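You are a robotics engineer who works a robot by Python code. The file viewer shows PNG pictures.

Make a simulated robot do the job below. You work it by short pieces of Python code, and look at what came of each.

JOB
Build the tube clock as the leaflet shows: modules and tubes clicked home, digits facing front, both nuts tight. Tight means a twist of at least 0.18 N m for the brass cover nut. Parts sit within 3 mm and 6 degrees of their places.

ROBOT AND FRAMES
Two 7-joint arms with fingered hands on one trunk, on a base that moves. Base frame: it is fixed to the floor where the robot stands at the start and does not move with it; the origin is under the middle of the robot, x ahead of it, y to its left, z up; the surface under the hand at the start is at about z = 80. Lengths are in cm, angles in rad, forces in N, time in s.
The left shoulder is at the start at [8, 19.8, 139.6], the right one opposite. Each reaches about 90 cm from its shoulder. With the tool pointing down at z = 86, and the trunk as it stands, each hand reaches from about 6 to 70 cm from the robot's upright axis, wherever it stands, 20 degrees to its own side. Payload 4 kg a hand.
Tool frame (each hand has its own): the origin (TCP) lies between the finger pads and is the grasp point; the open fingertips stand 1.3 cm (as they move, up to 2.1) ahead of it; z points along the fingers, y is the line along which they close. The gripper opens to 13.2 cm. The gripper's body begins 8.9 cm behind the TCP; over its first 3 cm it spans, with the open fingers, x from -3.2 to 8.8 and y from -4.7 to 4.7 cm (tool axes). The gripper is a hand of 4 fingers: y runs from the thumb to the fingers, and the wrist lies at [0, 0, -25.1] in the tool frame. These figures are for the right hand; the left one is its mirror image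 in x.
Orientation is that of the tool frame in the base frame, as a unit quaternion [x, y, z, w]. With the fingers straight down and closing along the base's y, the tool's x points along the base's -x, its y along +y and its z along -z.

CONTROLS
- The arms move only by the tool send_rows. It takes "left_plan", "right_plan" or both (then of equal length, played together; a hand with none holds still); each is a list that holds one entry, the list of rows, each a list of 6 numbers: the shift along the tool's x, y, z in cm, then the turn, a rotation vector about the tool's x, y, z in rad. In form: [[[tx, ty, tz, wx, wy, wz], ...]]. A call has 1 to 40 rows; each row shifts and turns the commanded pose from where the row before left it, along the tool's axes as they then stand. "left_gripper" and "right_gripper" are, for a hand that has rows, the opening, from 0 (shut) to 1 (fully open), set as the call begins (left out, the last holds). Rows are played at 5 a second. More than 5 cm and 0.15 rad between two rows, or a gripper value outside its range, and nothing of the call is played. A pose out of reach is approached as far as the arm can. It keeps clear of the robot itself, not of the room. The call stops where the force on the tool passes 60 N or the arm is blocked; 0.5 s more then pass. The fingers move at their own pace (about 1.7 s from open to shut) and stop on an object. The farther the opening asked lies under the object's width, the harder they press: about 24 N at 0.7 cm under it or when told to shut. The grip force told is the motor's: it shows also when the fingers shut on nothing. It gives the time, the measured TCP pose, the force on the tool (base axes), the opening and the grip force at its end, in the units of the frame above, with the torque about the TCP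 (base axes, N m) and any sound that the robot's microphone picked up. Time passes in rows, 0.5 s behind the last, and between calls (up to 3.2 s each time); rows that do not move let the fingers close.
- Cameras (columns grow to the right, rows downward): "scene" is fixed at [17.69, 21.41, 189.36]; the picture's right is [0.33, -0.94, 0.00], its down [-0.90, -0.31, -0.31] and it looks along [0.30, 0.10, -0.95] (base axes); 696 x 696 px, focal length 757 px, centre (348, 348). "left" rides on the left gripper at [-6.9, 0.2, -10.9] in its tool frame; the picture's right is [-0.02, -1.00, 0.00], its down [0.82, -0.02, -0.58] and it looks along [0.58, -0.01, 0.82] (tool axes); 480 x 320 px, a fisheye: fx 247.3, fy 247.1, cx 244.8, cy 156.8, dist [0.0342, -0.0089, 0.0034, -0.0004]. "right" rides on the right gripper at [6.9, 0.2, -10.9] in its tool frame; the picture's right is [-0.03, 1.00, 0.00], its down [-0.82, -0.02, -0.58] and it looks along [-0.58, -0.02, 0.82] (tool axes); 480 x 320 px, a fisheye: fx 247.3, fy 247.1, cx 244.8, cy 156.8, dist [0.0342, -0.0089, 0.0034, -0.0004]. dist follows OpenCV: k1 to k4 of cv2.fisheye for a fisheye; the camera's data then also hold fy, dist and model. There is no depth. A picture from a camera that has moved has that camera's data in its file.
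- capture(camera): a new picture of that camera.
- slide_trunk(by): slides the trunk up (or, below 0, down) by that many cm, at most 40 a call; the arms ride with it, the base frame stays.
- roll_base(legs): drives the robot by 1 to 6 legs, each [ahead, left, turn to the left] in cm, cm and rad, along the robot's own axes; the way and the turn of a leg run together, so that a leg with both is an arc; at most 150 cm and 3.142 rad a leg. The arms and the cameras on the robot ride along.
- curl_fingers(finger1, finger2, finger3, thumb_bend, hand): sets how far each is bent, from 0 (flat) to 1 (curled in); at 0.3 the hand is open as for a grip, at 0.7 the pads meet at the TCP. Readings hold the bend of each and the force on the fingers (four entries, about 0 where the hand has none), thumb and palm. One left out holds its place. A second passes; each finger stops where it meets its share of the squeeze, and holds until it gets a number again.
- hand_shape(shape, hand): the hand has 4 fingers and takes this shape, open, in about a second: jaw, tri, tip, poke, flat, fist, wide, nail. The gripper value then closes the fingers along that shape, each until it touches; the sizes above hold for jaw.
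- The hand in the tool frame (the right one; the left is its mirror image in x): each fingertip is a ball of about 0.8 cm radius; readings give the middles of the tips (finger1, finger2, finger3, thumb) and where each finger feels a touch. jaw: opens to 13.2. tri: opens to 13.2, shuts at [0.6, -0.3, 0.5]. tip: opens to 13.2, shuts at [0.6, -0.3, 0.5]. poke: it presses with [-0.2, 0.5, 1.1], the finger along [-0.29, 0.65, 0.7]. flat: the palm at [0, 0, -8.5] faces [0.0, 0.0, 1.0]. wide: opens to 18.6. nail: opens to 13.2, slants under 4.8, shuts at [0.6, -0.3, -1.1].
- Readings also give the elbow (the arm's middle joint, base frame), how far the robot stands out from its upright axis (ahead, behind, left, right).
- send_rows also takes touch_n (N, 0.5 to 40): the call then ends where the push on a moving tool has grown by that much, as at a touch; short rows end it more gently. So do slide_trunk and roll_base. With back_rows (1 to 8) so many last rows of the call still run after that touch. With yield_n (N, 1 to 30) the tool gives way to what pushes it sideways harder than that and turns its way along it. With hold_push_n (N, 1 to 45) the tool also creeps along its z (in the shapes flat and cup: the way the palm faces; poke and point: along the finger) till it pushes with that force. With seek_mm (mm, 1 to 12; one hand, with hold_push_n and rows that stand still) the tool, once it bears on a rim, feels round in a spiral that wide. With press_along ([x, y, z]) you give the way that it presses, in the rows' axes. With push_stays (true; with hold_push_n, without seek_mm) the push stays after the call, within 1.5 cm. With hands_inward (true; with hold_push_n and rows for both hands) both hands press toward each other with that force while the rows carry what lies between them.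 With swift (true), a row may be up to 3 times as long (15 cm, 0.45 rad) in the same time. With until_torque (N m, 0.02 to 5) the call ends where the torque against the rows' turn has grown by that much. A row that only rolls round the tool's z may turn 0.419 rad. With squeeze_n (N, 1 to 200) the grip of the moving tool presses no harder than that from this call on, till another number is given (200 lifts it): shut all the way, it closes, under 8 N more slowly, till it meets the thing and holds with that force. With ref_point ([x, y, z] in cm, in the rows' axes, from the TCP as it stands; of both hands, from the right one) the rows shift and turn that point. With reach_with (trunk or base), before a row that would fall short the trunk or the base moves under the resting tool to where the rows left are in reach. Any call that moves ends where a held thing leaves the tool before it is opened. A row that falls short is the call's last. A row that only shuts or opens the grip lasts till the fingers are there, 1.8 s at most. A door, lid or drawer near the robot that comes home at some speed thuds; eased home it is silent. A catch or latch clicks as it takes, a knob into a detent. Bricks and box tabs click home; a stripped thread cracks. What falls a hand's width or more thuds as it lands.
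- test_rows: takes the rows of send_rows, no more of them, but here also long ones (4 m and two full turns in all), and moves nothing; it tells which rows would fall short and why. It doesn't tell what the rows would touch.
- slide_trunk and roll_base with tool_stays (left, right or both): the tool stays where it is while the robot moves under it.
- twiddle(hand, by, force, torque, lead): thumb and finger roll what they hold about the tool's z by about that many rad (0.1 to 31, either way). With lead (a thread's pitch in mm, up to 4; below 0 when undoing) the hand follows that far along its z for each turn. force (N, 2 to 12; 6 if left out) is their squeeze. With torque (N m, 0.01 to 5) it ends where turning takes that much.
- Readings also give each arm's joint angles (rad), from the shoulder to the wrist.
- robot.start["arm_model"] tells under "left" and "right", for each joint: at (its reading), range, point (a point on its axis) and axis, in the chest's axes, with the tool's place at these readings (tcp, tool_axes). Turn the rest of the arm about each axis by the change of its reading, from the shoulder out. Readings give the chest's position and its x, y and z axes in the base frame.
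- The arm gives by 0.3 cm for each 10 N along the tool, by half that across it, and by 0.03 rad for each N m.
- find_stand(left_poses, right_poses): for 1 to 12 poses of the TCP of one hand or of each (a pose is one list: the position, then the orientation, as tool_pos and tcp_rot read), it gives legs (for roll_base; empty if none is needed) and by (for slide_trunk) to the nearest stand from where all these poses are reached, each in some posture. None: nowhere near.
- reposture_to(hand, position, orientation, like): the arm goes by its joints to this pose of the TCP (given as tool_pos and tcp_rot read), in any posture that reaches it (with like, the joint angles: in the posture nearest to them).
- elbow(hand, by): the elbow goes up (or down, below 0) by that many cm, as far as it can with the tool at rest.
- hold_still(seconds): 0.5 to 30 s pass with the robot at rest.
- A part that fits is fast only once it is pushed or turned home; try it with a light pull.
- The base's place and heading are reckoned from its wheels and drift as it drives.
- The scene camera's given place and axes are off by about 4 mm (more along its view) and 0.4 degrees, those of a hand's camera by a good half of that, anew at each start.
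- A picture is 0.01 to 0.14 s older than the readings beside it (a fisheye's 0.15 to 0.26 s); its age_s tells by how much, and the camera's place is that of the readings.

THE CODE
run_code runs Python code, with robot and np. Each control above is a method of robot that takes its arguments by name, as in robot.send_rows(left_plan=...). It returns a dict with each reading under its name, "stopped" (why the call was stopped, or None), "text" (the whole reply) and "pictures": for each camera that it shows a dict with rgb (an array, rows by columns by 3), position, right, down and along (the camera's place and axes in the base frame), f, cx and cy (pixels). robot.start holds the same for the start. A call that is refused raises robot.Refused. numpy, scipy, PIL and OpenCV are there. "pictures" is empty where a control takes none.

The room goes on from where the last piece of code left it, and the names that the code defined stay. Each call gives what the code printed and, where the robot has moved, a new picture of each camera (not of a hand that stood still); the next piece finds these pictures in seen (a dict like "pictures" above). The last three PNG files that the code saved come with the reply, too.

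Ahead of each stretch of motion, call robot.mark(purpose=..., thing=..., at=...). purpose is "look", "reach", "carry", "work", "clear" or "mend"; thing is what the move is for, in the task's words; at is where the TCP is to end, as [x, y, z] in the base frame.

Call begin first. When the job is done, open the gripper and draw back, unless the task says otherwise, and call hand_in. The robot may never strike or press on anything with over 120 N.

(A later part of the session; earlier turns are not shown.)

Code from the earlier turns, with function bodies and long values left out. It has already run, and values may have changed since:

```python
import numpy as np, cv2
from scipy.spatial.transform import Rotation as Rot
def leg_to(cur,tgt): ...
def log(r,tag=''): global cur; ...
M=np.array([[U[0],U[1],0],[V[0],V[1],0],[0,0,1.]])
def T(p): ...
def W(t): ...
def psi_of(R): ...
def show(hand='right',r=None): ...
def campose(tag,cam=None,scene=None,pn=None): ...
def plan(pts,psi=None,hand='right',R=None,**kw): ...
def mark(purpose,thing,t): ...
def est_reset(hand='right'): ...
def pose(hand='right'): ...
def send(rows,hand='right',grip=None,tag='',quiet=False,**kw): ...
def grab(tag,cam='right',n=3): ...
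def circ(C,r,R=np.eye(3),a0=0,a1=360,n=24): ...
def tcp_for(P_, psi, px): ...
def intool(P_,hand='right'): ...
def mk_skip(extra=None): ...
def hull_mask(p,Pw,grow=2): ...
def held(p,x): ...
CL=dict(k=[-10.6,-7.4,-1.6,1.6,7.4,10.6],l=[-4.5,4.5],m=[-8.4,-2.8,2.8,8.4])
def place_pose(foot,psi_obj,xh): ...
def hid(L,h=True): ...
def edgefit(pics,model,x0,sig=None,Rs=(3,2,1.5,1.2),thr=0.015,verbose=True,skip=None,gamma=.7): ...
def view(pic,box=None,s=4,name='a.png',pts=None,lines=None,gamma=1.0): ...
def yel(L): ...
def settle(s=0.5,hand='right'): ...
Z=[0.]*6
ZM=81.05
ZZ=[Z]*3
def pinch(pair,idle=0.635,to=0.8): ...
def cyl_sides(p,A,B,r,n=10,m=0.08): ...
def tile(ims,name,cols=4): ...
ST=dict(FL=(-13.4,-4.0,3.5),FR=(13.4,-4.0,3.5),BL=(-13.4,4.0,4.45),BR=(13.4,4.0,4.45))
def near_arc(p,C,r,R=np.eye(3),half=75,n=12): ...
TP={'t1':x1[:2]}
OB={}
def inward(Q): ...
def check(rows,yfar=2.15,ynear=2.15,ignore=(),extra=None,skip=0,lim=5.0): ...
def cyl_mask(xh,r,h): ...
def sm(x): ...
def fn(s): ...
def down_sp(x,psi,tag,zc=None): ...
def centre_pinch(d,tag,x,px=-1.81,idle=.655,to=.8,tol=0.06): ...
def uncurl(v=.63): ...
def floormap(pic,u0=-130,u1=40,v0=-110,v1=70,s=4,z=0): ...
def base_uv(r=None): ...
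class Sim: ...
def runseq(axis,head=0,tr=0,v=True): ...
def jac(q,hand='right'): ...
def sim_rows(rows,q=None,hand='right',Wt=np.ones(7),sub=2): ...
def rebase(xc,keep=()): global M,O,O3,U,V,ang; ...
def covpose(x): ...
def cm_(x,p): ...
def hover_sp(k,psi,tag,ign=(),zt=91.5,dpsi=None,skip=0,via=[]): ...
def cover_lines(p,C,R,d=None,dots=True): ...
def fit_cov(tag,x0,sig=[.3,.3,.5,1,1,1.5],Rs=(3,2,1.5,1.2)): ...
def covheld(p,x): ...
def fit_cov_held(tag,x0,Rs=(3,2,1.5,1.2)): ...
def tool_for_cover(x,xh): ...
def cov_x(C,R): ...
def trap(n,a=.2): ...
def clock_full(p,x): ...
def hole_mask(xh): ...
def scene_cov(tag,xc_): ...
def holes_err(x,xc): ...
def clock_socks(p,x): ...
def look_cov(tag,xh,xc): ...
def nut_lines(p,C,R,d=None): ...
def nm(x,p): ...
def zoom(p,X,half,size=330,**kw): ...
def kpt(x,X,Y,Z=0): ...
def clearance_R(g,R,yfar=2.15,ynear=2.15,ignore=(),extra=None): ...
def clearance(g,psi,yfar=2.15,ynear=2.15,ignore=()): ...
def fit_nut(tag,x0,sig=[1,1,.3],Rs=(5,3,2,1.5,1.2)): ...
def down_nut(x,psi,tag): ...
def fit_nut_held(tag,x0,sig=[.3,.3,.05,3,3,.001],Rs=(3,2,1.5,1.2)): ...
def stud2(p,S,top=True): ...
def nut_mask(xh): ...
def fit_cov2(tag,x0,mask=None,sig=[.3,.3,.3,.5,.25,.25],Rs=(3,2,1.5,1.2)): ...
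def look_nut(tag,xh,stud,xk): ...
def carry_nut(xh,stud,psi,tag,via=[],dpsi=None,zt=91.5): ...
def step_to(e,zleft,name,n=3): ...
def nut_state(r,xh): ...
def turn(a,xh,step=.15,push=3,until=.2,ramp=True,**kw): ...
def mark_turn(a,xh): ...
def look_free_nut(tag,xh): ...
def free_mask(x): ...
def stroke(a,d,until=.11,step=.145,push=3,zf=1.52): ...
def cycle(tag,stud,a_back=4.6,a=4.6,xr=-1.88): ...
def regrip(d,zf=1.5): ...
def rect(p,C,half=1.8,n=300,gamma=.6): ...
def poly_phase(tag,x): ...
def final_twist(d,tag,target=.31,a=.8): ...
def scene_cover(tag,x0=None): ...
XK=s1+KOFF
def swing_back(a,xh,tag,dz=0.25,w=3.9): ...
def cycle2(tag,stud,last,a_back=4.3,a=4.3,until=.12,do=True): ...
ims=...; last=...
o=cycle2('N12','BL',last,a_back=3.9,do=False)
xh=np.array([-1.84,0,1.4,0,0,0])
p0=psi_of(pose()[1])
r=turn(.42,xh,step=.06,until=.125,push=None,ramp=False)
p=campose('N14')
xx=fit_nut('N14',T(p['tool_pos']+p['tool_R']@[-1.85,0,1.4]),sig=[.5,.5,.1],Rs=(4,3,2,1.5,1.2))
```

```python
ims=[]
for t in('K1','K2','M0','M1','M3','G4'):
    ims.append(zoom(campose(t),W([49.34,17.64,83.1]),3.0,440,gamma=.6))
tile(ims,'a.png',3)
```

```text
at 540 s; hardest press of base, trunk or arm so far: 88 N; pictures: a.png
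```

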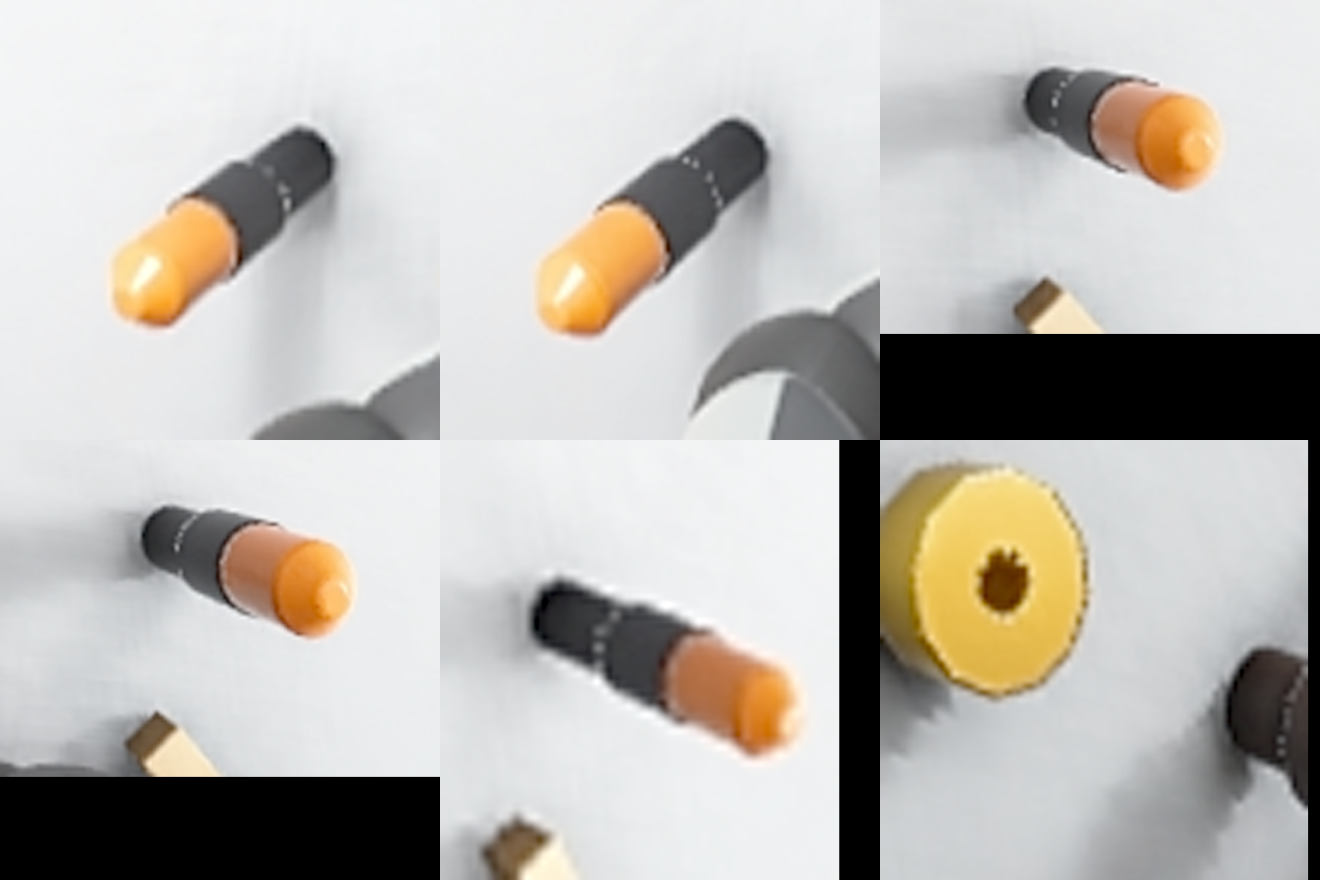

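```python
LA=dict(rp=.47,hp=1.3,rb=.58,hb=2.5,rg=.52,hg=3.8,rt=.2,ht=4.3)
def lamp_lines(p,C,R,d=None):
    d=d or LA;P_=lambda z:C+R@[0,0,z];cl=R.T@(p['position']-C);el=np.degrees(np.arctan2(cl[2]-2,np.hypot(cl[0],cl[1])));a=np.degrees(np.arctan2(cl[1],cl[0]))
    L=[near_arc(p,C,d['rp'],R,85,14)]+cyl_sides(p,C,P_(0.6*d['hp']),d['rp'],5)+cyl_sides(p,P_(d['hp']),P_(d['hb']),d['rb'],8)+cyl_sides(p,P_(d['hb']+.55),P_(d['hg']),d['rg'],6)
    L+=[near_arc(p,P_(d['hb']),d['rg'],R,75,12),circ(P_(d['hg']),d['rg'],R,a+95,a+135,5),circ(P_(d['hg']),d['rg'],R,a-135,a-95,5),hid(circ(P_(d['ht']),d['rt'],R,a+130,a+230,6),el>50),hid(circ(P_(d['hg']),d['rg'],R,a+140,a+220,7),el<62)]
    for s in(-1,1):L.append(circ(P_(d['hp']),d['rb'],R,a+s*62,a+s*88,3))
    return L
lk=list(LA);tags=['K1','K2','M0','M1','M3'];pics=[campose(t) for t in tags]
def lm(x,p):
    i=[id(q) for q in pics].index(id(p));return lamp_lines(p,W([x[0]+x[10+2*i],x[1]+x[11+2*i],ZM]),np.eye(3),dict(zip(lk,x[2:10])))
xl=edgefit(pics,lm,np.r_[49.4,17.65,[LA[k] for k in lk],np.zeros(10)],sig=[.3,.3,.1,.3,.1,.3,.1,.3,.1,.3]+[.1]*10,Rs=(4,3,2,1.5,1.2))
LA.update(dict(zip(lk,map(float,xl[2:10]))));print(LA)
tile([zoom(p,W([49.34,17.64,83.1]),3.0,440,gamma=.6,lines=lm(xl,p)) for p in pics],'a.png',3)
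def fit_lamp(tag,x0,sig=[1,1,.01],Rs=(4,3,2,1.5,1.2)):
    p=campose(tag);return edgefit([p],lambda x,pp:lamp_lines(pp,W(x),np.eye(3)),x0,sig=sig,skip=mk_skip(),Rs=Rs)
LP={k:fit_lamp('N9s',[*c,ZM],Rs=(2,1.5,1.2)) for k,c in(('la1',(49.34,17.64)),('la2',(14.42,1.86)))}
```

```text
fit [49.42 17.61  0.48  1.47  0.58  2.6   0.53  3.84  0.19  4.25 -0.01  0.
 -0.    0.1  -0.01 -0.05  0.07 -0.13 -0.04  0.08] n 417 / 465 med 0.13
{'rp': 0.4787047321068826, 'hp': 1.474541984519883, 'rb': 0.5805822412261858, 'hb': 2.596446978978794, 'rg': 0.5257067964326664, 'hg': 3.8429553144553994, 'rt': 0.19248456350672177, 'ht': 4.252821787052531}
fit [49.34 17.58 81.05] n 86 / 93 med 0.15
fit [14.4   1.88 81.05] n 87 / 93 med 0.11
at 540 s; hardest press of base, trunk or arm so far: 88 N; pictures: a.png
```

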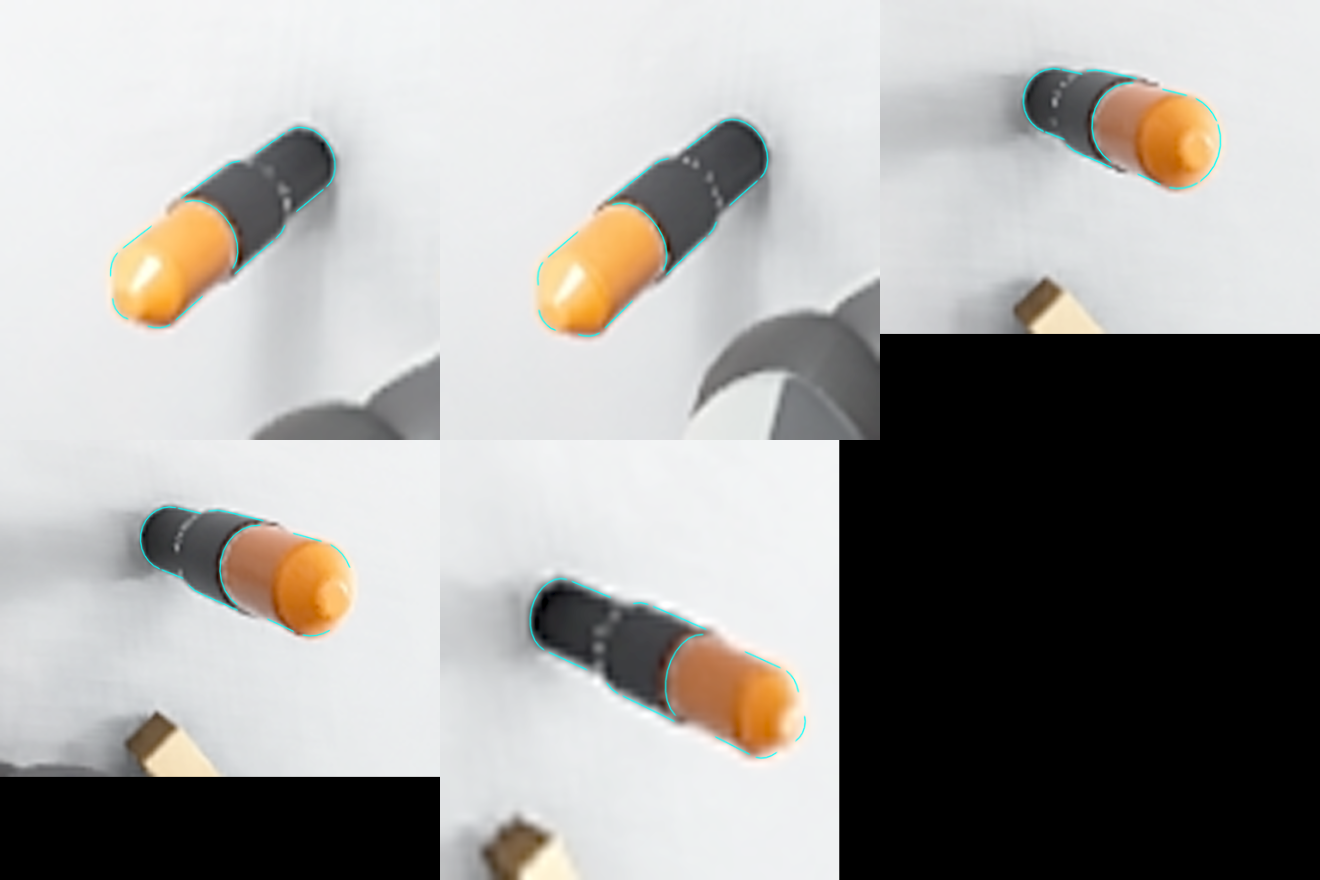

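```python
LZ=3.2
p0=T(pose()[0]);mark('clear','brass nut',p0+[0,0,2.5])
send([Z],grip=3.6/13.2,quiet=True)
def upd_cover():
    OB['cover']=[(*kpt(XK,X,Y)[:2],0.75,86.48) for X in np.linspace(-13.9,13.9,35) for Y in np.linspace(-4.6,4.6,12)]
    for k,(X,Y,H) in ST.items():OB['stud'+k]=[(*kpt(XK,X,Y)[:2],.3,83.4+H)]
    OB['nutBR']=[(*kpt(XK,13.4,4)[:2],1.3,87.8)];OB['nutBL']=[(*kpt(XK,-13.4,4)[:2],1.3,87.8)]
upd_cover()
psi=-45;g=tcp_for(LP['la2']+[0,0,LZ],psi,-1.82);h=g+[0,0,2.0]
rows=plan([[p0[0],p0[1],90.4],[g[0],g[1],89.3],h],psi=psi,rwin=(0.1,.8),rad=1.8)+ZZ
if check(rows,2.3,2.3,skip=2):
    mark('reach','orange lamp',h);send(rows[:2],quiet=True);r=send(rows[2:],grip=2.5/13.2);print(r['right_fingertips'])
    grab('P0');grab('P0s','scene',n=6);p=campose('P0');x=fit_lamp('P0',LP['la2'],Rs=(6,4,2,1.5,1.2));view(p,(180,80,300,200),5,'b.png',lines=lamp_lines(p,W(x),np.eye(3)),gamma=.7)
```

```text
rows 18 clearance (1.07, 'la2', 14) inward -0.0 2.5 j2 min -0.75 j6 max 2.56 j7 -0.38 1.31 | every row is in reach
t=545.3 uvz=[14.63  3.29 89.39] psi=-44.7 tilt=[-0.03  0.58] F=[-0.4  0.8 -0.4] Tq=[-0.01  0.01  0.02] w=2.42 g=0.0 ff=[0.0, 0.0, 0.1, 0.0, 0.0, 0.1] stop=stopped in row 12 (right hand): the arm was blocked (arm near the robot's body); the commanded pose is now the measured one
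   q [0.171, -0.672, 0.967, 1.649, 2.15, 2.512, -0.38] elbow [  9.7 -26.5 106.8] chest z 134.89
   >> right joints allow a turn about the tool's z of: [3.665, 0.0] | hardest press of base, trunk or arm so far: 88 N | stops so far: 3 | stopped in row 12 (right hand): the arm was blocked (arm near the robot's body); the commanded pose is now the measured one
[[1.71, 1.96, 0.47], [-1.76, 1.9, 0.45], [-1.79, -1.97, 0.46], [1.78, -2.0, 0.55]]
fit [14.68  2.04 81.05] n 86 / 93 med 0.17
at 545 s; hardest press of base, trunk or arm so far: 88 N; pictures: scene, right, b.png
```

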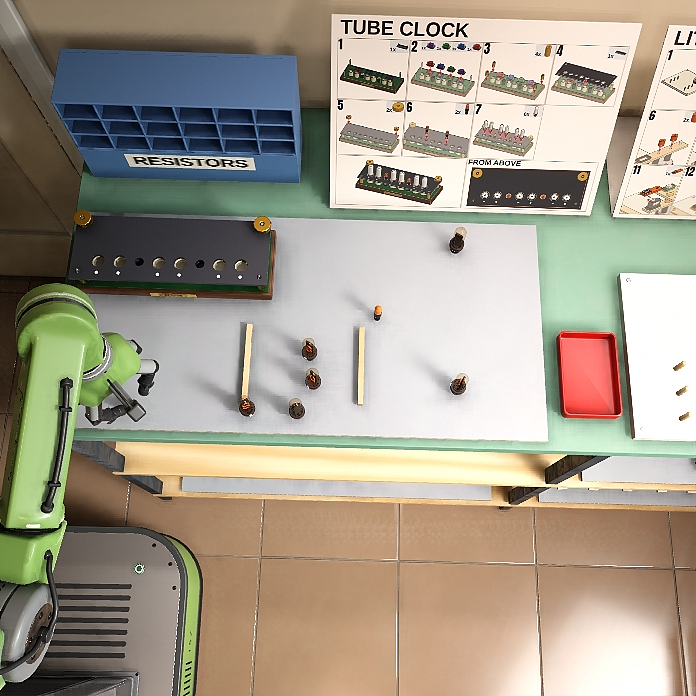

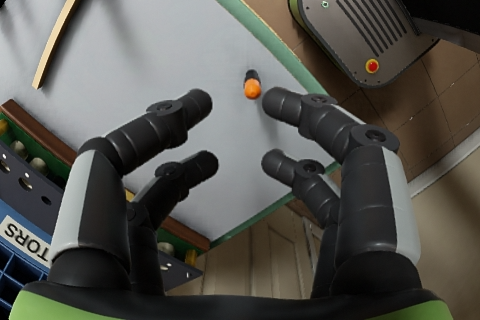

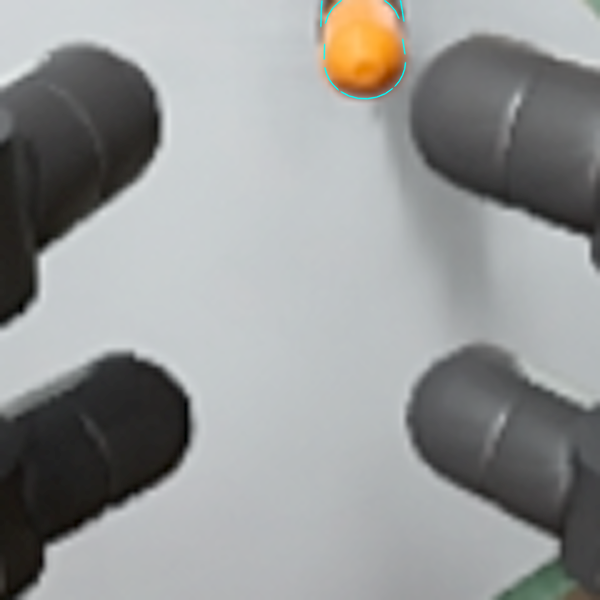

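```python
print(cur['text'][-600:]);print(base_uv())
LP['la2']=x.copy()
def runseq2(db,tr,v=False,stay=True):
    a0,h0=base_uv();s=Sim()
    # base shift with the tool staying = tool moves by -db relative to the chest
    t0=T(s.p);d=np.r_[db,tr]
    if stay and np.linalg.norm(d)>0:
        s.go([t0-d],psi_of(s.R),'shift',v=v);s.p=W(t0)
    else:s.p=W(t0+d)
    g=tcp_for(LP['la2']+[0,0,LZ],-45,-1.82);s.go([g+[0,0,3],g],-45,'la2',v=v)
    s.hop(kpt(XK,-4.5,-2.2,1.8),0,'la2>',zt=91,v=v)
    s.hop([49.3,17.6,84.7],-30,'la1',zt=91,v=v);s.hop(kpt(XK,4.5,-2.2,1.8),0,'la1>',zt=92,v=v)
    for i,k in enumerate(['t6','t5','t4','t3','t2']):
        s.hop([*TP[k],86],0 if k!='t2' else -60,k,zt=93.5,v=v);s.hop(kpt(XK,CL['k'][i],-2.21,3.4),0,k+'>',zt=94.5,v=v)
    return s
for db,tr in [((0,0),0),((0,0),5),((0,-4),0),((6,-5),0),((6,-6),-2),((8,-6),0),((10,-6),0)]:
    s=runseq2(np.array(db,float),tr);print(db,tr,[(o[0],float(o[3]),float(o[6])) for o in s.log])
```

```text
int angles: [0.171, -0.672, 0.967, 1.649, 2.15, 2.512, -0.38]
right_elbow: [3.52, 53.72, 106.83]
right joints allow a turn about the tool's z of: [3.665, 0.0]
trunk travel left (down, up): [-76.2, 7.8]
robot x, y, heading: [-8.28, 70.75, 0.314]
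stands out: [45.3, 27.5, 47.4, 31.7]
chest position: [-7.83, 70.45, 134.89]
chest axes: [[0.9512, 0.3084, -0.0017], [-0.3084, 0.9513, -0.0003], [0.0016, 0.0008, 1.0]]
hardest press of base, trunk or arm so far: 88 N
stops so far: 3
stopped in row 12 (right hand): the arm was blocked (arm near the robot's body); the commanded pose is now the measured one
(array([-10.1104128 , -32.57943606]), np.float64(0.24088726618575473))
(0, 0) 0 [('la2', -0.71, 1.65), ('la2>', -0.73, 0.88), ('la1', 0.11, 0.48), ('la1>', 0.2, 0.48), ('t6', -0.55, 0.8), ('t6>', -0.56, 0.93), ('t5', -0.37, 0.95), ('t5>', -0.35, 0.95), ('t4', -0.15, 0.95), ('t4>', -0.11, 0.95), ('t3', 0.02, 0.92), ('t3>', 0.05, 0.92), ('t2', 0.16, 0.46), ('t2>', 0.26, 0.46)]
(0, 0) 5 [('shift', -0.67, 1.64), ('la2', -0.63, 1.64), ('la2>', -0.65, 0.9), ('la1', 0.16, 0.39), ('la1>', 0.69, 0.84), ('t6', 0.17, 1.55), ('t6>', 0.17, 1.64), ('t5', 0.31, 1.64), ('t5>', -0.2, 1.29), ('t4', -0.01, 1.29), ('t4>', 0.02, 1.29), ('t3', 0.15, 1.28), ('t3>', 0.17, 1.28), ('t2', 0.29, 0.54), ('t2>', 0.39, 0.54)]
(0, -4) 0 [('shift', -0.67, 1.5), ('la2', -0.57, 1.5), ('la2>', -0.59, 0.76), ('la1', 0.32, 0.13), ('la1>', 0.41, 0.65), ('t6', -0.36, 1.03), ('t6>', -0.38, 1.19), ('t5', -0.19, 1.21), ('t5>', -0.19, 1.23), ('t4', 0.06, 1.25), ('t4>', 0.08, 1.26), ('t3', 0.27, 1.28), ('t3>', 0.29, 1.31), ('t2', 0.48, 0.76), ('t2>', 0.59, 0.76)]
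(6, -5) 0 [('shift', -0.67, 1.5), ('la2', -0.53, 1.5), ('la2>', -0.56, 0.76), ('la1', 0.31, 0.51), ('la1>', 0.38, 0.51), ('t6', -0.49, 0.72), ('t6>', -0.49, 0.81), ('t5', -0.33, 0.82), ('t5>', -0.32, 0.86), ('t4', -0.08, 0.86), ('t4>', -0.06, 0.88), ('t3', 0.11, 0.88), ('t3>', 0.12, 0.9), ('t2', 0.29, 0.69), ('t2>', 0.37, 0.69)]
(6, -6) -2 [('shift', -0.67, 1.44), ('la2', -0.53, 1.44), ('la2>', -0.55, 0.72), ('la1', 0.36, 0.5), ('la1>', 0.43, 0.5), ('t6', -0.48, 0.68), ('t6>', -0.48, 0.77), ('t5', -0.31, 0.78), ('t5>', -0.31, 0.82), ('t4', -0.05, 0.84), ('t4>', -0.03, 0.85), ('t3', 0.15, 0.87), ('t3>', 0.16, 0.87), ('t2', 0.34, 0.72), ('t2>', 0.43, 0.72)]
(8, -6) 0 [('shift', -0.67, 1.47), ('la2', -0.49, 1.47), ('la2>', -0.51, 0.73), ('la1', 0.35, 0.53), ('la1>', 0.41, 0.53), ('t6', -0.48, 0.71), ('t6>', -0.48, 0.78), ('t5', -0.33, 0.78), ('t5>', -0.33, 0.83), ('t4', -0.08, 0.83), ('t4>', -0.07, 0.87), ('t3', 0.12, 0.87), ('t3>', 0.12, 0.89), ('t2', 0.3, 0.77), ('t2>', 0.38, 0.77)]
(10, -6) 0 [('shift', -0.67, 1.47), ('la2', -0.47, 1.47), ('la2>', -0.5, 0.73), ('la1', 0.33, 0.6), ('la1>', 0.39, 0.6), ('t6', -0.51, 0.72), ('t6>', -0.51, 0.78), ('t5', -0.38, 0.78), ('t5>', -0.37, 0.83), ('t4', -0.12, 0.83), ('t4>', -0.11, 0.88), ('t3', 0.08, 0.88), ('t3>', 0.09, 0.91), ('t2', 0.27, 0.87), ('t2>', 0.34, 0.87)]
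at 545 s; hardest press of base, trunk or arm so far: 88 N; pictures: none, as the robot has not moved
```

```python
for db,tr in [((8,-7),0),((9,-8),0),((9,-8),-2),((8,-8),1),((7,-8),0),((9,-9),-2)]:
    s=runseq2(np.array(db,float),tr);print(db,tr,[(o[0],float(o[3]),float(o[6])) for o in s.log])
s=runseq2(np.array((9,-8),float),0,v=True)
```

```text
(8, -7) 0 [('shift', -0.67, 1.44), ('la2', -0.45, 1.44), ('la2>', -0.47, 0.69), ('la1', 0.4, 0.49), ('la1>', 0.47, 0.49), ('t6', -0.44, 0.67), ('t6>', -0.44, 0.74), ('t5', -0.29, 0.74), ('t5>', -0.29, 0.79), ('t4', -0.04, 0.79), ('t4>', -0.03, 0.83), ('t3', 0.16, 0.83), ('t3>', 0.17, 0.85), ('t2', 0.35, 0.73), ('t2>', 0.42, 0.73)]
(9, -8) 0 [('shift', -0.67, 1.41), ('la2', -0.41, 1.41), ('la2>', -0.43, 0.65), ('la1', 0.45, 0.47), ('la1>', 0.51, 0.47), ('t6', -0.41, 0.64), ('t6>', -0.41, 0.69), ('t5', -0.27, 0.69), ('t5>', -0.27, 0.75), ('t4', -0.01, 0.75), ('t4>', -0.01, 0.79), ('t3', 0.19, 0.79), ('t3>', 0.19, 0.82), ('t2', 0.38, 0.74), ('t2>', 0.45, 0.74)]
(9, -8) -2 [('shift', -0.67, 1.38), ('la2', -0.44, 1.38), ('la2>', -0.46, 0.66), ('la1', 0.44, 0.51), ('la1>', 0.5, 0.51), ('t6', -0.44, 0.65), ('t6>', -0.44, 0.71), ('t5', -0.29, 0.71), ('t5>', -0.29, 0.78), ('t4', -0.02, 0.78), ('t4>', -0.02, 0.83), ('t3', 0.19, 0.83), ('t3>', 0.19, 0.86), ('t2', 0.39, 0.81), ('t2>', 0.46, 0.81)]
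(8, -8) 1 [('shift', -0.67, 1.42), ('la2', -0.4, 1.42), ('la2>', -0.42, 0.64), ('la1', 0.47, 0.38), ('la1>', 0.53, 0.38), ('t6', -0.39, 0.61), ('t6>', -0.4, 0.67), ('t5', -0.25, 0.67), ('t5>', -0.25, 0.71), ('t4', 0.0, 0.71), ('t4>', 0.01, 0.74), ('t3', 0.2, 0.74), ('t3>', 0.2, 0.76), ('t2', 0.38, 0.63), ('t2>', 0.45, 0.63)]
(7, -8) 0 [('shift', -0.67, 1.41), ('la2', -0.42, 1.41), ('la2>', -0.44, 0.65), ('la1', 0.47, 0.35), ('la1>', 0.53, 0.35), ('t6', -0.4, 0.59), ('t6>', -0.41, 0.66), ('t5', -0.25, 0.66), ('t5>', -0.25, 0.7), ('t4', 0.01, 0.7), ('t4>', 0.01, 0.72), ('t3', 0.2, 0.72), ('t3>', 0.2, 0.73), ('t2', 0.39, 0.58), ('t2>', 0.46, 0.58)]
(9, -9) -2 [('shift', -0.67, 1.35), ('la2', -0.4, 1.35), ('la2>', -0.42, 0.62), ('la1', 0.5, 0.46), ('la1>', 0.57, 0.46), ('t6', -0.39, 0.61), ('t6>', -0.4, 0.67), ('t5', -0.24, 0.67), ('t5>', -0.25, 0.74), ('t4', 0.03, 0.74), ('t4>', 0.03, 0.79), ('t3', 0.24, 0.79), ('t3>', 0.24, 0.82), ('t2', 0.44, 0.77), ('t2>', 0.51, 0.77)]
shift    n 7 inw  1.8 j2 -0.67 j3  0.88  0.97 j4 1.41 j5 2.15 j6 2.55 j7 -0.38 -0.12 [-0.12 -0.34  0.88  1.41  2.12  2.55 -0.12]
la2      n 5 inw  0.0 j2 -0.41 j3  0.73  0.88 j4 1.41 j5 2.26 j6 2.55 j7 -0.12 -0.00 [-0.09 -0.38  0.73  1.51  2.26  2.36 -0.  ]
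la2>     n12 inw -0.0 j2 -0.43 j3  0.41  0.98 j4 0.65 j5 2.47 j6 2.61 j7 -0.71 -0.00 [-0.05  0.59  0.41  0.65  2.47  2.02 -0.61]
la1      n15 inw -0.0 j2  0.45 j3  0.12  0.58 j4 0.47 j5 2.61 j6 2.18 j7 -0.80 -0.59 [ 0.58  0.85  0.12  0.47  2.61  1.73 -0.59]
la1>     n13 inw -0.0 j2  0.51 j3  0.12  0.56 j4 0.47 j5 2.61 j6 2.17 j7 -0.90 -0.59 [ 0.11  0.59  0.41  0.64  2.47  2.01 -0.77]
t6       n13 inw  2.4 j2 -0.41 j3  0.41  1.20 j4 0.64 j5 2.47 j6 2.54 j7 -1.36 -0.77 [ 0.37 -0.35  0.95  1.21  2.31  2.28 -1.2 ]
t6>      n15 inw  2.4 j2 -0.41 j3  0.35  1.23 j4 0.69 j5 2.44 j6 2.60 j7 -1.38 -0.54 [-0.16  0.64  0.35  0.69  2.44  2.07 -0.54]
t5       n16 inw  2.3 j2 -0.27 j3  0.35  1.14 j4 0.69 j5 2.44 j6 2.55 j7 -1.51 -0.54 [ 0.54 -0.21  0.88  1.14  2.32  2.27 -1.36]
t5>      n15 inw  2.3 j2 -0.27 j3  0.33  1.14 j4 0.75 j5 2.42 j6 2.60 j7 -1.55 -0.61 [-0.11  0.62  0.33  0.75  2.42  2.11 -0.61]
t4       n15 inw  0.1 j2 -0.01 j3  0.33  0.94 j4 0.75 j5 2.42 j6 2.52 j7 -1.48 -0.61 [ 0.53  0.04  0.7   1.05  2.34  2.24 -1.33]
t4>      n14 inw  0.1 j2 -0.01 j3  0.33  0.95 j4 0.79 j5 2.40 j6 2.56 j7 -1.52 -0.73 [-0.    0.6   0.33  0.79  2.4   2.14 -0.73]
t3       n13 inw -0.0 j2  0.19 j3  0.33  0.76 j4 0.79 j5 2.40 j6 2.48 j7 -1.40 -0.73 [ 0.47  0.23  0.54  0.99  2.37  2.19 -1.24]
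t3>      n13 inw -0.0 j2  0.19 j3  0.30  0.77 j4 0.82 j5 2.40 j6 2.52 j7 -1.42 -0.79 [ 0.06  0.62  0.3   0.82  2.4   2.14 -0.79]
t2       n17 inw -0.0 j2  0.38 j3  0.11  0.55 j4 0.74 j5 2.51 j6 2.45 j7 -1.01 -0.44 [ 0.86  0.74  0.11  0.74  2.51  1.94 -0.44]
t2>      n16 inw -0.0 j2  0.45 j3  0.11  0.51 j4 0.74 j5 2.51 j6 2.45 j7 -1.09 -0.44 [ 0.16  0.65  0.26  0.81  2.41  2.13 -0.89]
at 545 s; hardest press of base, trunk or arm so far: 88 N; pictures: none, as the robot has not moved
```

```python
a0,h0=base_uv();tg=W([a0[0]+9,a0[1]-8,0]);leg=leg_to(cur['robot x, y, heading'],[tg[0],tg[1],cur['robot x, y, heading'][2]]);print(leg)
mark('mend','orange lamp',T(pose()[0]))
r=log(robot.roll_base(legs=[leg],tool_stays='right'));show();print(base_uv())
r=settle(0.5);est_reset('right');est_reset('left')
grab('P1');p=campose('P1');x=fit_lamp('P1',LP['la2'],Rs=(10,6,4,2,1.5,1.2));view(p,None,2,'a.png',lines=lamp_lines(p,W(x),np.eye(3))+cover_lines(p,*covpose(XK)),gamma=.7)
```

```text
[-8.037767668178025, -8.966286350122447, 0.0]
t=548.6 uvz=[14.59  3.13 89.25] psi=-44.7 tilt=[-0.03  0.58] F=[0.6 0.1 0. ] Tq=[ 0.01  0.02 -0.02] w=2.42 g=0.1 ff=[0.1, 0.1, 0.0, 0.1, 0.0, 0.0] stop=None
   q [-0.119, -0.346, 0.873, 1.431, 2.126, 2.539, -0.11] elbow [ 18.2 -26.6 106.4] chest z 135.03
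   >> hardest press of base, trunk or arm so far: 88 N | stops so far: 3
(array([ -0.56023516, -40.46639409]), np.float64(0.4127746047250018))
t=549.1 uvz=[14.59  3.14 89.24] psi=-44.7 tilt=[-0.03  0.58] F=[ 1.2 -0.7  0.6] Tq=[-0.04  0.    0.01] w=2.42 g=0.0 ff=[0.0, 0.1, 0.1, 0.0, 0.1, 0.1] stop=None
   q [-0.119, -0.346, 0.873, 1.429, 2.126, 2.539, -0.11] elbow [ 18.2 -26.6 106.4] chest z 135.03
   >> hardest press of base, trunk or arm so far: 88 N | stops so far: 3
   meas-cmd [-0.04 -0.15 -0.15] [0. 0. 0.]
   meanF [ 0.1  0.5 -0.2]
fit [14.77  1.82 81.05] n 87 / 93 med 0.26
at 549 s; hardest press of base, trunk or arm so far: 88 N; pictures: scene, left, a.png
```

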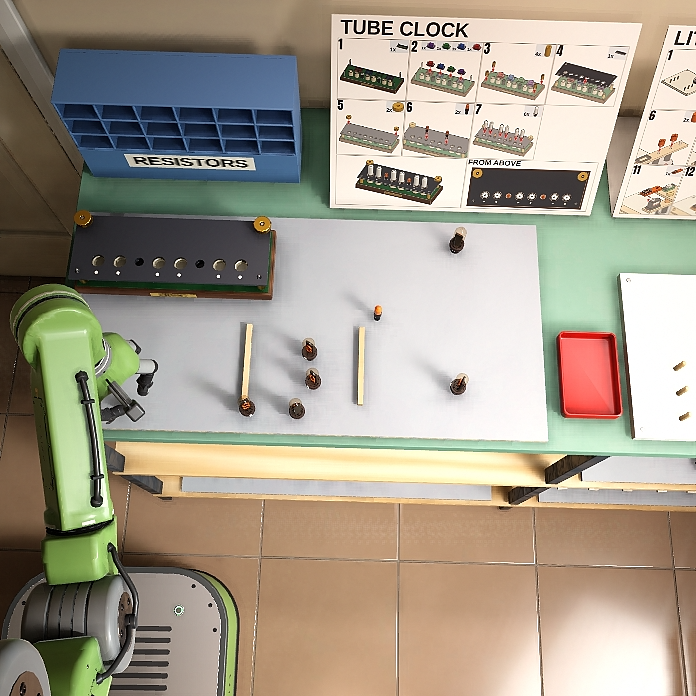

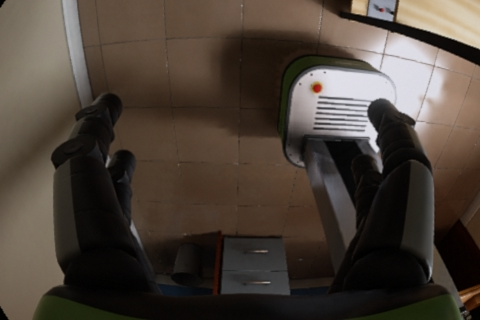

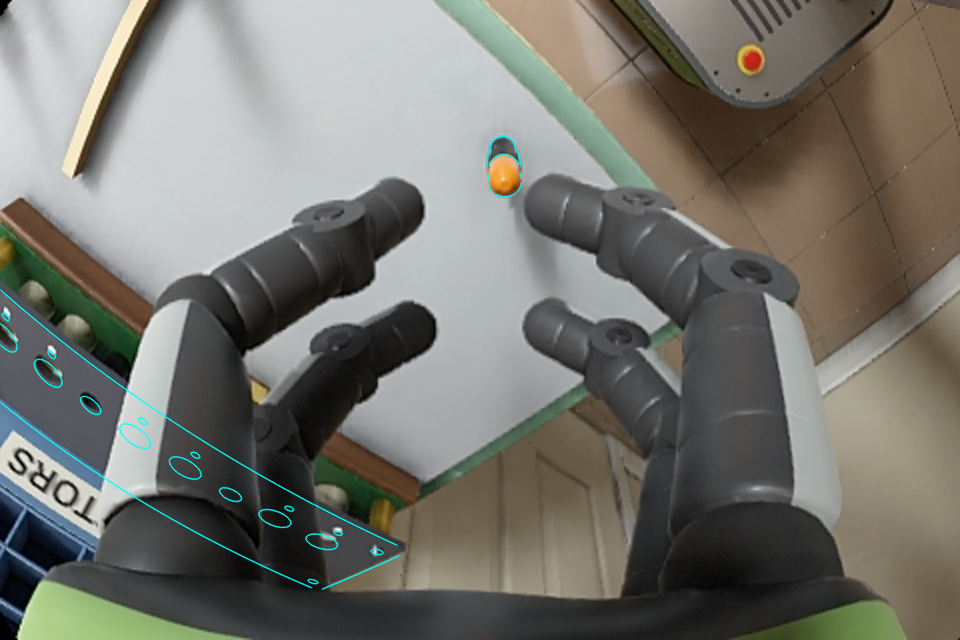

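```python
def check(rows,yfar=2.15,ynear=2.15,ignore=(),extra=None,skip=0,lim=4.5):
    p,R=pose();out=[]
    for i,w in enumerate(rows):
        for f in(.5,1):
            pp=p+R@np.array(w[:3])*f;RR=R@Rot.from_rotvec(np.array(w[3:])*f).as_matrix()
            if i>=skip and any(w):out.append(clearance_R(T(pp),RR,yfar,ynear,ignore,extra)+(i,))
        p,R=pp,RR
    b=min(out,key=lambda t:t[0]);t=robot.test_rows(right_plan=[rows[:40]])['text'].split('\n')[0]
    Q=sim_rows(rows,sub=1);I=inward(Q);bad=I[1:].max()>max(lim,I[0]+0.01) or (Q[1:,1].min()<min(-0.53,Q[0,1]-.01))
    print('rows',len(rows),'clearance',b,'inward',I[1:].max().round(1),'j2 min',Q[:,1].min().round(2),'j4 min',Q[:,3].min().round(2),'j6 max',Q[:,5].max().round(2),'j7',Q[:,6].min().round(2),Q[:,6].max().round(2),'|',t[:200])
    return b[0]>0.05 and 'every row is in reach' in t and not bad and len(rows)<=40
def look_lamp(tag,x):
    grab(tag);p=campose(tag);xf=fit_lamp(tag,x,sig=[1,1,.2],Rs=(5,3,2,1.5,1.2));view(p,(195,95,285,205),6,'b.png',lines=lamp_lines(p,W(xf),np.eye(3)),gamma=.7)
    # place of the bulb on the pinch height
    d=intool(xf+[0,0,LZ]);print('bulb in tool',d.round(2));return xf,d
psi=-45;g=tcp_for(x+[0,0,LZ],psi,-1.82)
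rows=plan([g+[0,0,2.6],g],psi=psi,rwin=(0,.4),rad=1.0,step=1.2,v1=.4)+ZZ
if check(rows,2,2):
    mark('reach','orange lamp',g);send(rows);x,d=look_lamp('P2',x)
```

```text
rows 9 clearance (0.41, 'la2', 4) inward 0.0 j2 min -0.41 j4 min 1.43 j6 max 2.54 j7 -0.11 -0.01 | every row is in reach
t=550.9 uvz=[16.08  0.5  84.95] psi=-44.8 tilt=[-0.11 -0.03] F=[-0.7 -0.3 -1.4] Tq=[0.02 0.03 0.01] w=2.42 g=0.2 ff=[0.0, 0.0, 0.1, 0.1, 0.0, 0.0] stop=None
   q [-0.086, -0.387, 0.73, 1.52, 2.255, 2.368, -0.017] elbow [ 18.8 -29.9 104.4] chest z 135.03
   >> right joints allow a turn about the tool's z of: [3.142, -3.142] | hardest press of base, trunk or arm so far: 88 N | stops so far: 3
   meas-cmd [ 0.02 -0.03  0.2 ] [-0.03  0.11  0.18]
fit [14.78  1.9  80.87] n 78 / 93 med 0.14
bulb in tool [-1.89 -0.07  0.77]
at 551 s; hardest press of base, trunk or arm so far: 88 N; pictures: scene, right, b.png
```

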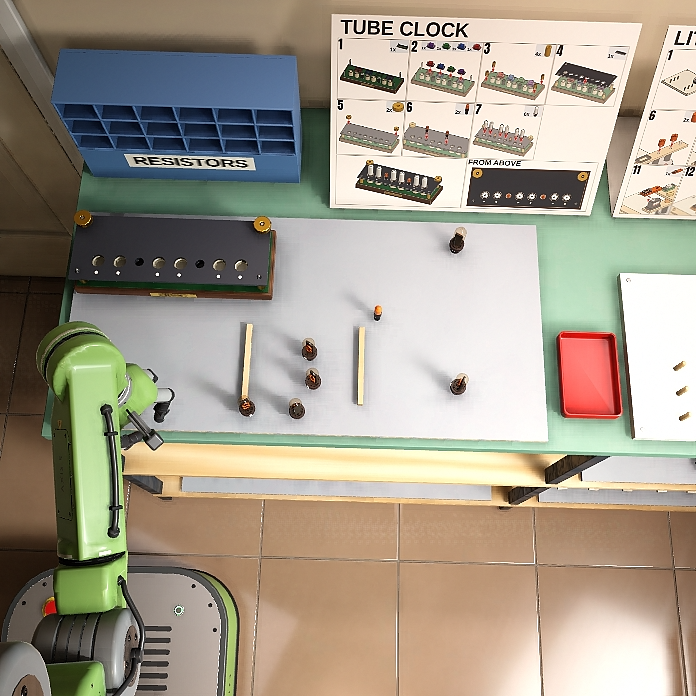

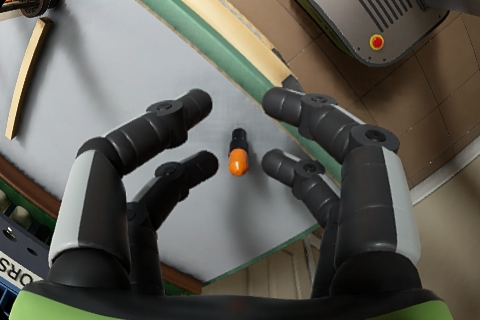

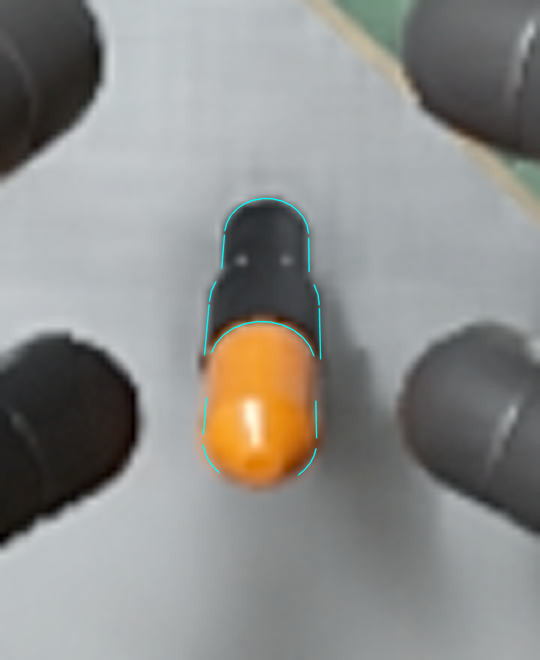

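```python
send([[-.02,-.07,.22,0,0,0]]+ZZ,quiet=True);x,d=look_lamp('P3',x)
def fit_lamp_held(tag,x0,sig=[.3,.3,.08,3,5,.001],Rs=(3,2,1.5,1.2)):
    p=campose(tag,pn=np.zeros(6))
    def m(x,pp):
        C,R=held(pp,x);L=lamp_lines(pp,C,R);L[5]=hid(L[5]);L[6]=hid(L[6]);L[8]=hid(L[8]);L[9]=hid(L[9])
        cl=R.T@(pp['position']-C);a=np.degrees(np.arctan2(cl[1],cl[0]))
        return L+[circ(C+R@[0,0,LA['ht']],LA['rt'],R,a+130,a+230,6),circ(C+R@[0,0,LA['hg']],LA['rg'],R,a-50,a+50,7)]
    return edgefit([p],m,x0,sig=sig,Rs=Rs),m
if abs(d[0]+1.83)<.1 and abs(d[1])<.1:
    ok=pinch('far',.655);grab('P4');xh,m=fit_lamp_held('P4',[d[0],0,d[2]+LZ,0,0,0]);p=campose('P4');view(p,(195,95,285,205),6,'c.png',lines=yel(m(xh,p)),gamma=.7)
```

```text
fit [14.59  1.9  80.86] n 79 / 93 med 0.14
bulb in tool [-1.97  0.08  0.6 ]
at 552 s; hardest press of base, trunk or arm so far: 88 N; pictures: scene, b.png
```

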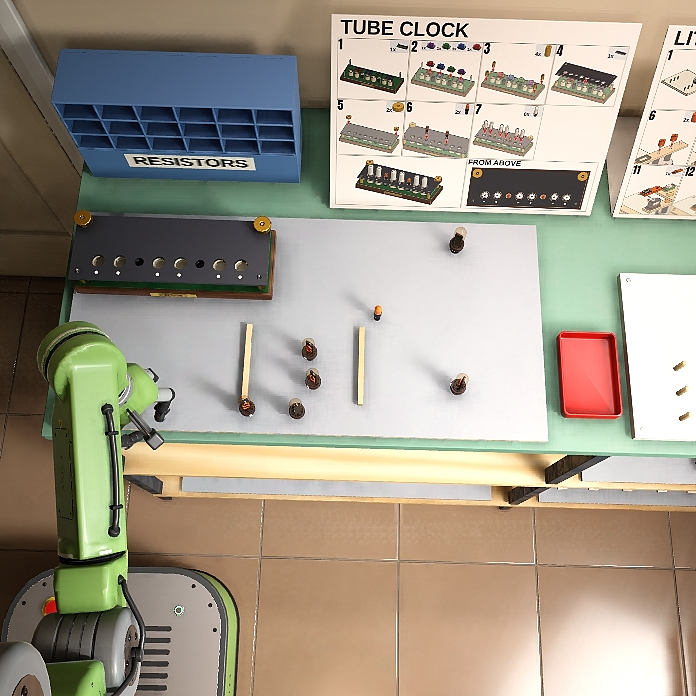

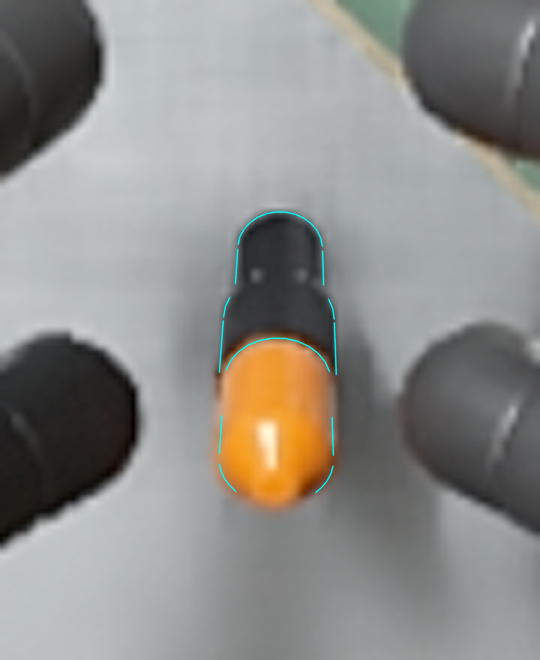

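```python
send([[-.09,.06,0,0,0,0]]+ZZ);x,d=look_lamp('P3b',x)
xz=fit_lamp('P3b',[x[0],x[1],81.0]);d2=intool(xz+[0,0,LZ]);print(d2.round(2));dm=(d+d2)/2
if abs(dm[0]+1.82)<.08 and abs(dm[1])<.1:
    ok=pinch('far',.655);grab('P4');xh,m=fit_lamp_held('P4',[dm[0],0,dm[2]+LZ,0,0,0]);p=campose('P4');view(p,(195,95,285,205),6,'c.png',lines=yel(m(xh,p)),gamma=.7)
```

```text
t=552.8 uvz=[15.89  0.58 84.67] psi=-44.8 tilt=[-0.03  0.11] F=[-0.5  0.3  0.7] Tq=[ 0.01 -0.01 -0.02] w=2.42 g=0.1 ff=[0.0, 0.0, 0.0, 0.1, 0.0, 0.1] stop=None
   q [-0.089, -0.38, 0.719, 1.517, 2.262, 2.358, -0.005] elbow [ 18.8 -29.7 104.8] chest z 135.03
   >> right joints allow a turn about the tool's z of: [3.142, -3.142] | hardest press of base, trunk or arm so far: 88 N | stops so far: 3
   meas-cmd [-0.05 -0.    0.01] [ 0.08 -0.01  0.07]
fit [14.65  1.96 80.85] n 77 / 93 med 0.1
bulb in tool [-1.87 -0.08  0.61]
fit [14.7   1.89 81.  ] n 78 / 93 med 0.17
[-1.78 -0.07  0.46]
pinch ff [0.0, 8.0, 8.1, 0.1, 0.0, 0.0] tips [[1.8, 1.72, 0.52], [-1.76, 1.05, 0.22], [-1.75, -1.09, 0.2], [1.77, -1.65, 0.49]] touch [None, [-1.93, 0.52, 0.26], [-1.83, -0.5, 0.26], None] F [ 0.1 -0.3 -0.4] None
fit [-1.89 -0.05  3.72  0.93 -0.7   0.  ] n 69 / 106 med 0.14
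at 554 s; hardest press of base, trunk or arm so far: 88 N; pictures: scene, right, b.png, c.png
```

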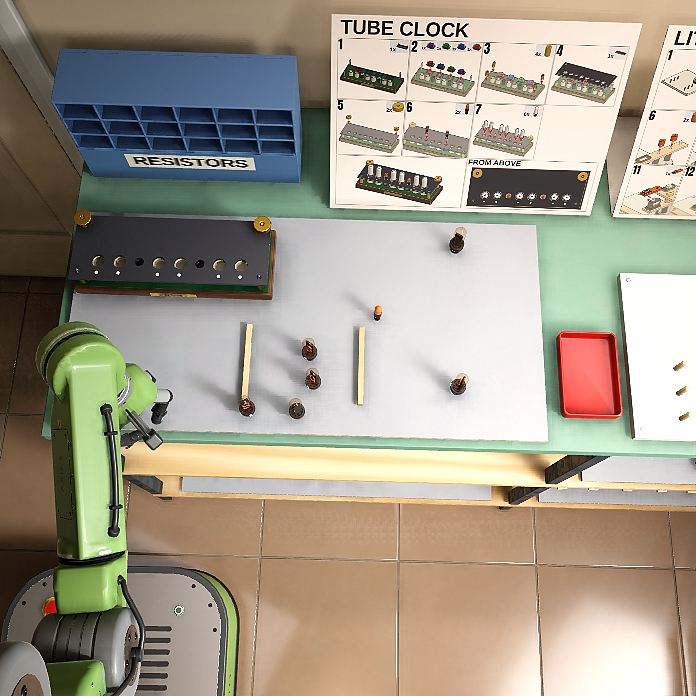

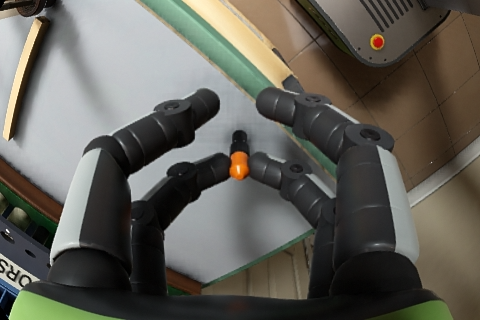

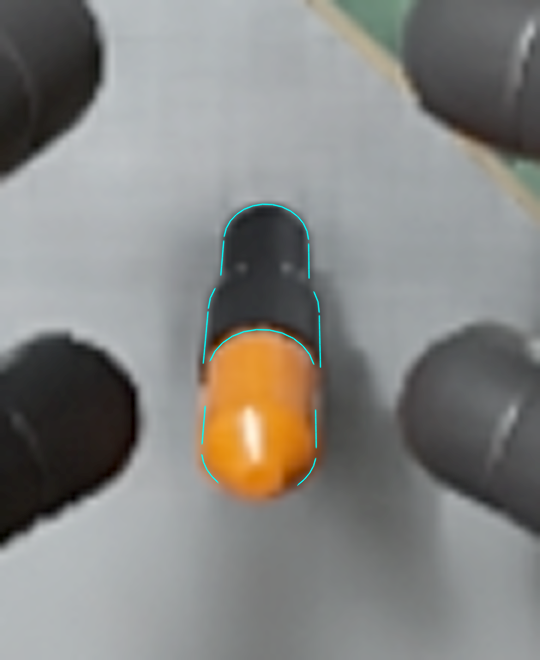

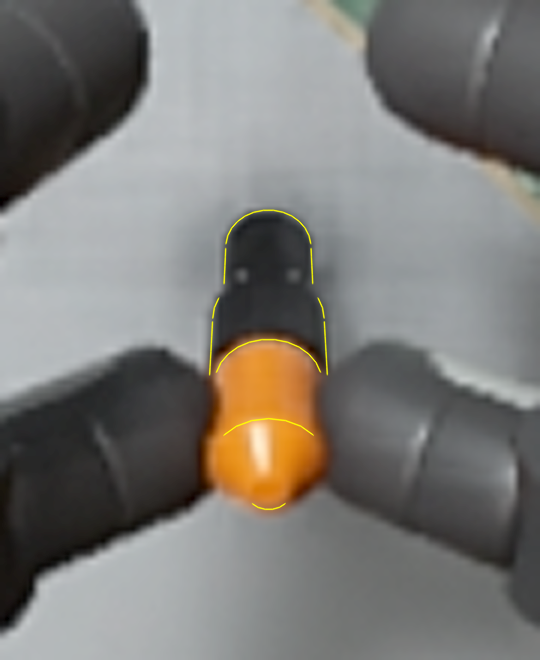

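```python
OB.pop('la2',None)
ZK=-0.5  # socket tops below the cover's top face
def socks_under(p,xk,s):
    return [circ(W(kpt(xk,X+s[0],-2.21+s[1],ZK)),0.88,n=36) for X in CL['k']]
def look_ins(tag,xh,X,xk,fit_held_,r_,h_):
    grab(tag);p=campose(tag);xh,m=fit_held_(tag,xh,Rs=(2,1.5,1.2));mask=cyl_mask(xh,r_,h_)
    def msk(pp):
        o=mask(pp)
        for k,(c,rr,hh) in PLACED.items():o=o|hull_mask(pp,np.vstack([circ(W(kpt(xk,c,-2.21,0)),rr),circ(W(kpt(xk,c,-2.21,hh)),rr)]),3)
        return o
    xk=fit_cov2(tag,xk,msk,Rs=(5,3,2,1.5,1.2));C,R=held(p,xh);S0=kpt(xk,X,-2.21,0);e=T(C)-S0;ax=np.degrees((M@R[:,2])[:2])
    print('foot - hole',e.round(2),'lean',ax.round(1))
    view(p,None,2,'a.png',gamma=.6,lines=cover_lines(p,*covpose(xk)));view(p,(195,75,285,205),6,'b.png',gamma=.6,lines=yel(m(xh,p))+cover_lines(p,*covpose(xk)))
    return xh,xk,e
PLACED={}
def carry_to(xh,X,psi,name,zfoot=.7,zt=91.8,via=[],yf=1.1,rr=.6,dpsi=None,z1=None,rwin=(.2,.85)):
    h,_=place_pose(kpt(XK,X,-2.21,zfoot),psi,list(xh[:5])+[0]);p0=T(pose()[0])
    rows=plan([[p0[0],p0[1],zt]]+via+[[h[0],h[1],z1 or max(zt,h[2]+.5)],h],psi=psi,dpsi=dpsi,rwin=rwin,rad=2.5,v1=.4)+ZZ
    if not check(rows,yf,1.65,extra=[[xh[0],xh[1],xh[2]-rr-k,rr] for k in(0,1.2,2.4)]):return False
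    mark('carry',name,h);r=send(rows);return not r['stopped']
if carry_to(xh,-4.5,0,'orange lamp'):out=look_ins('P5',xh,-4.5,XK,fit_lamp_held,.62,4.25)
```

```text
rows 16 clearance (0.7, 'cover', 12) inward -0.0 j2 min -0.45 j4 min 0.66 j6 max 2.64 j7 -0.75 -0.0 | every row is in reach
t=557.0 uvz=[16.06 23.65 90.79] psi=-0.1 tilt=[-0.19 -0.14] F=[ 0.5 -0.2  1.1] Tq=[ 0.03 -0.01  0.  ] w=1.76 g=7.4 ff=[0.0, 7.5, 7.6, 0.1, 0.1, 0.1] stop=None
   q [-0.047, 0.56, 0.482, 0.674, 2.414, 2.121, -0.674] elbow [ 17.8  -7.4 115.4] chest z 134.97
   >> right joints allow a turn about the tool's z of: [3.665, -2.443] | hardest press of base, trunk or arm so far: 88 N | stops so far: 3
   meas-cmd [ 0.16 -0.02 -0.11] [-0.14  0.19 -0.09]
fit [-1.86 -0.01  3.72  0.3  -1.66 -0.  ] n 64 / 106 med 0.2
fit [18.54 25.72 86.47 -0.81  0.    0.14] n 118 / 386 med 0.12
foot - hole [0.07 0.1  0.68] lean [-1.6 -0.3]
at 557 s; hardest press of base, trunk or arm so far: 88 N; pictures: scene, right, a.png, b.png
```

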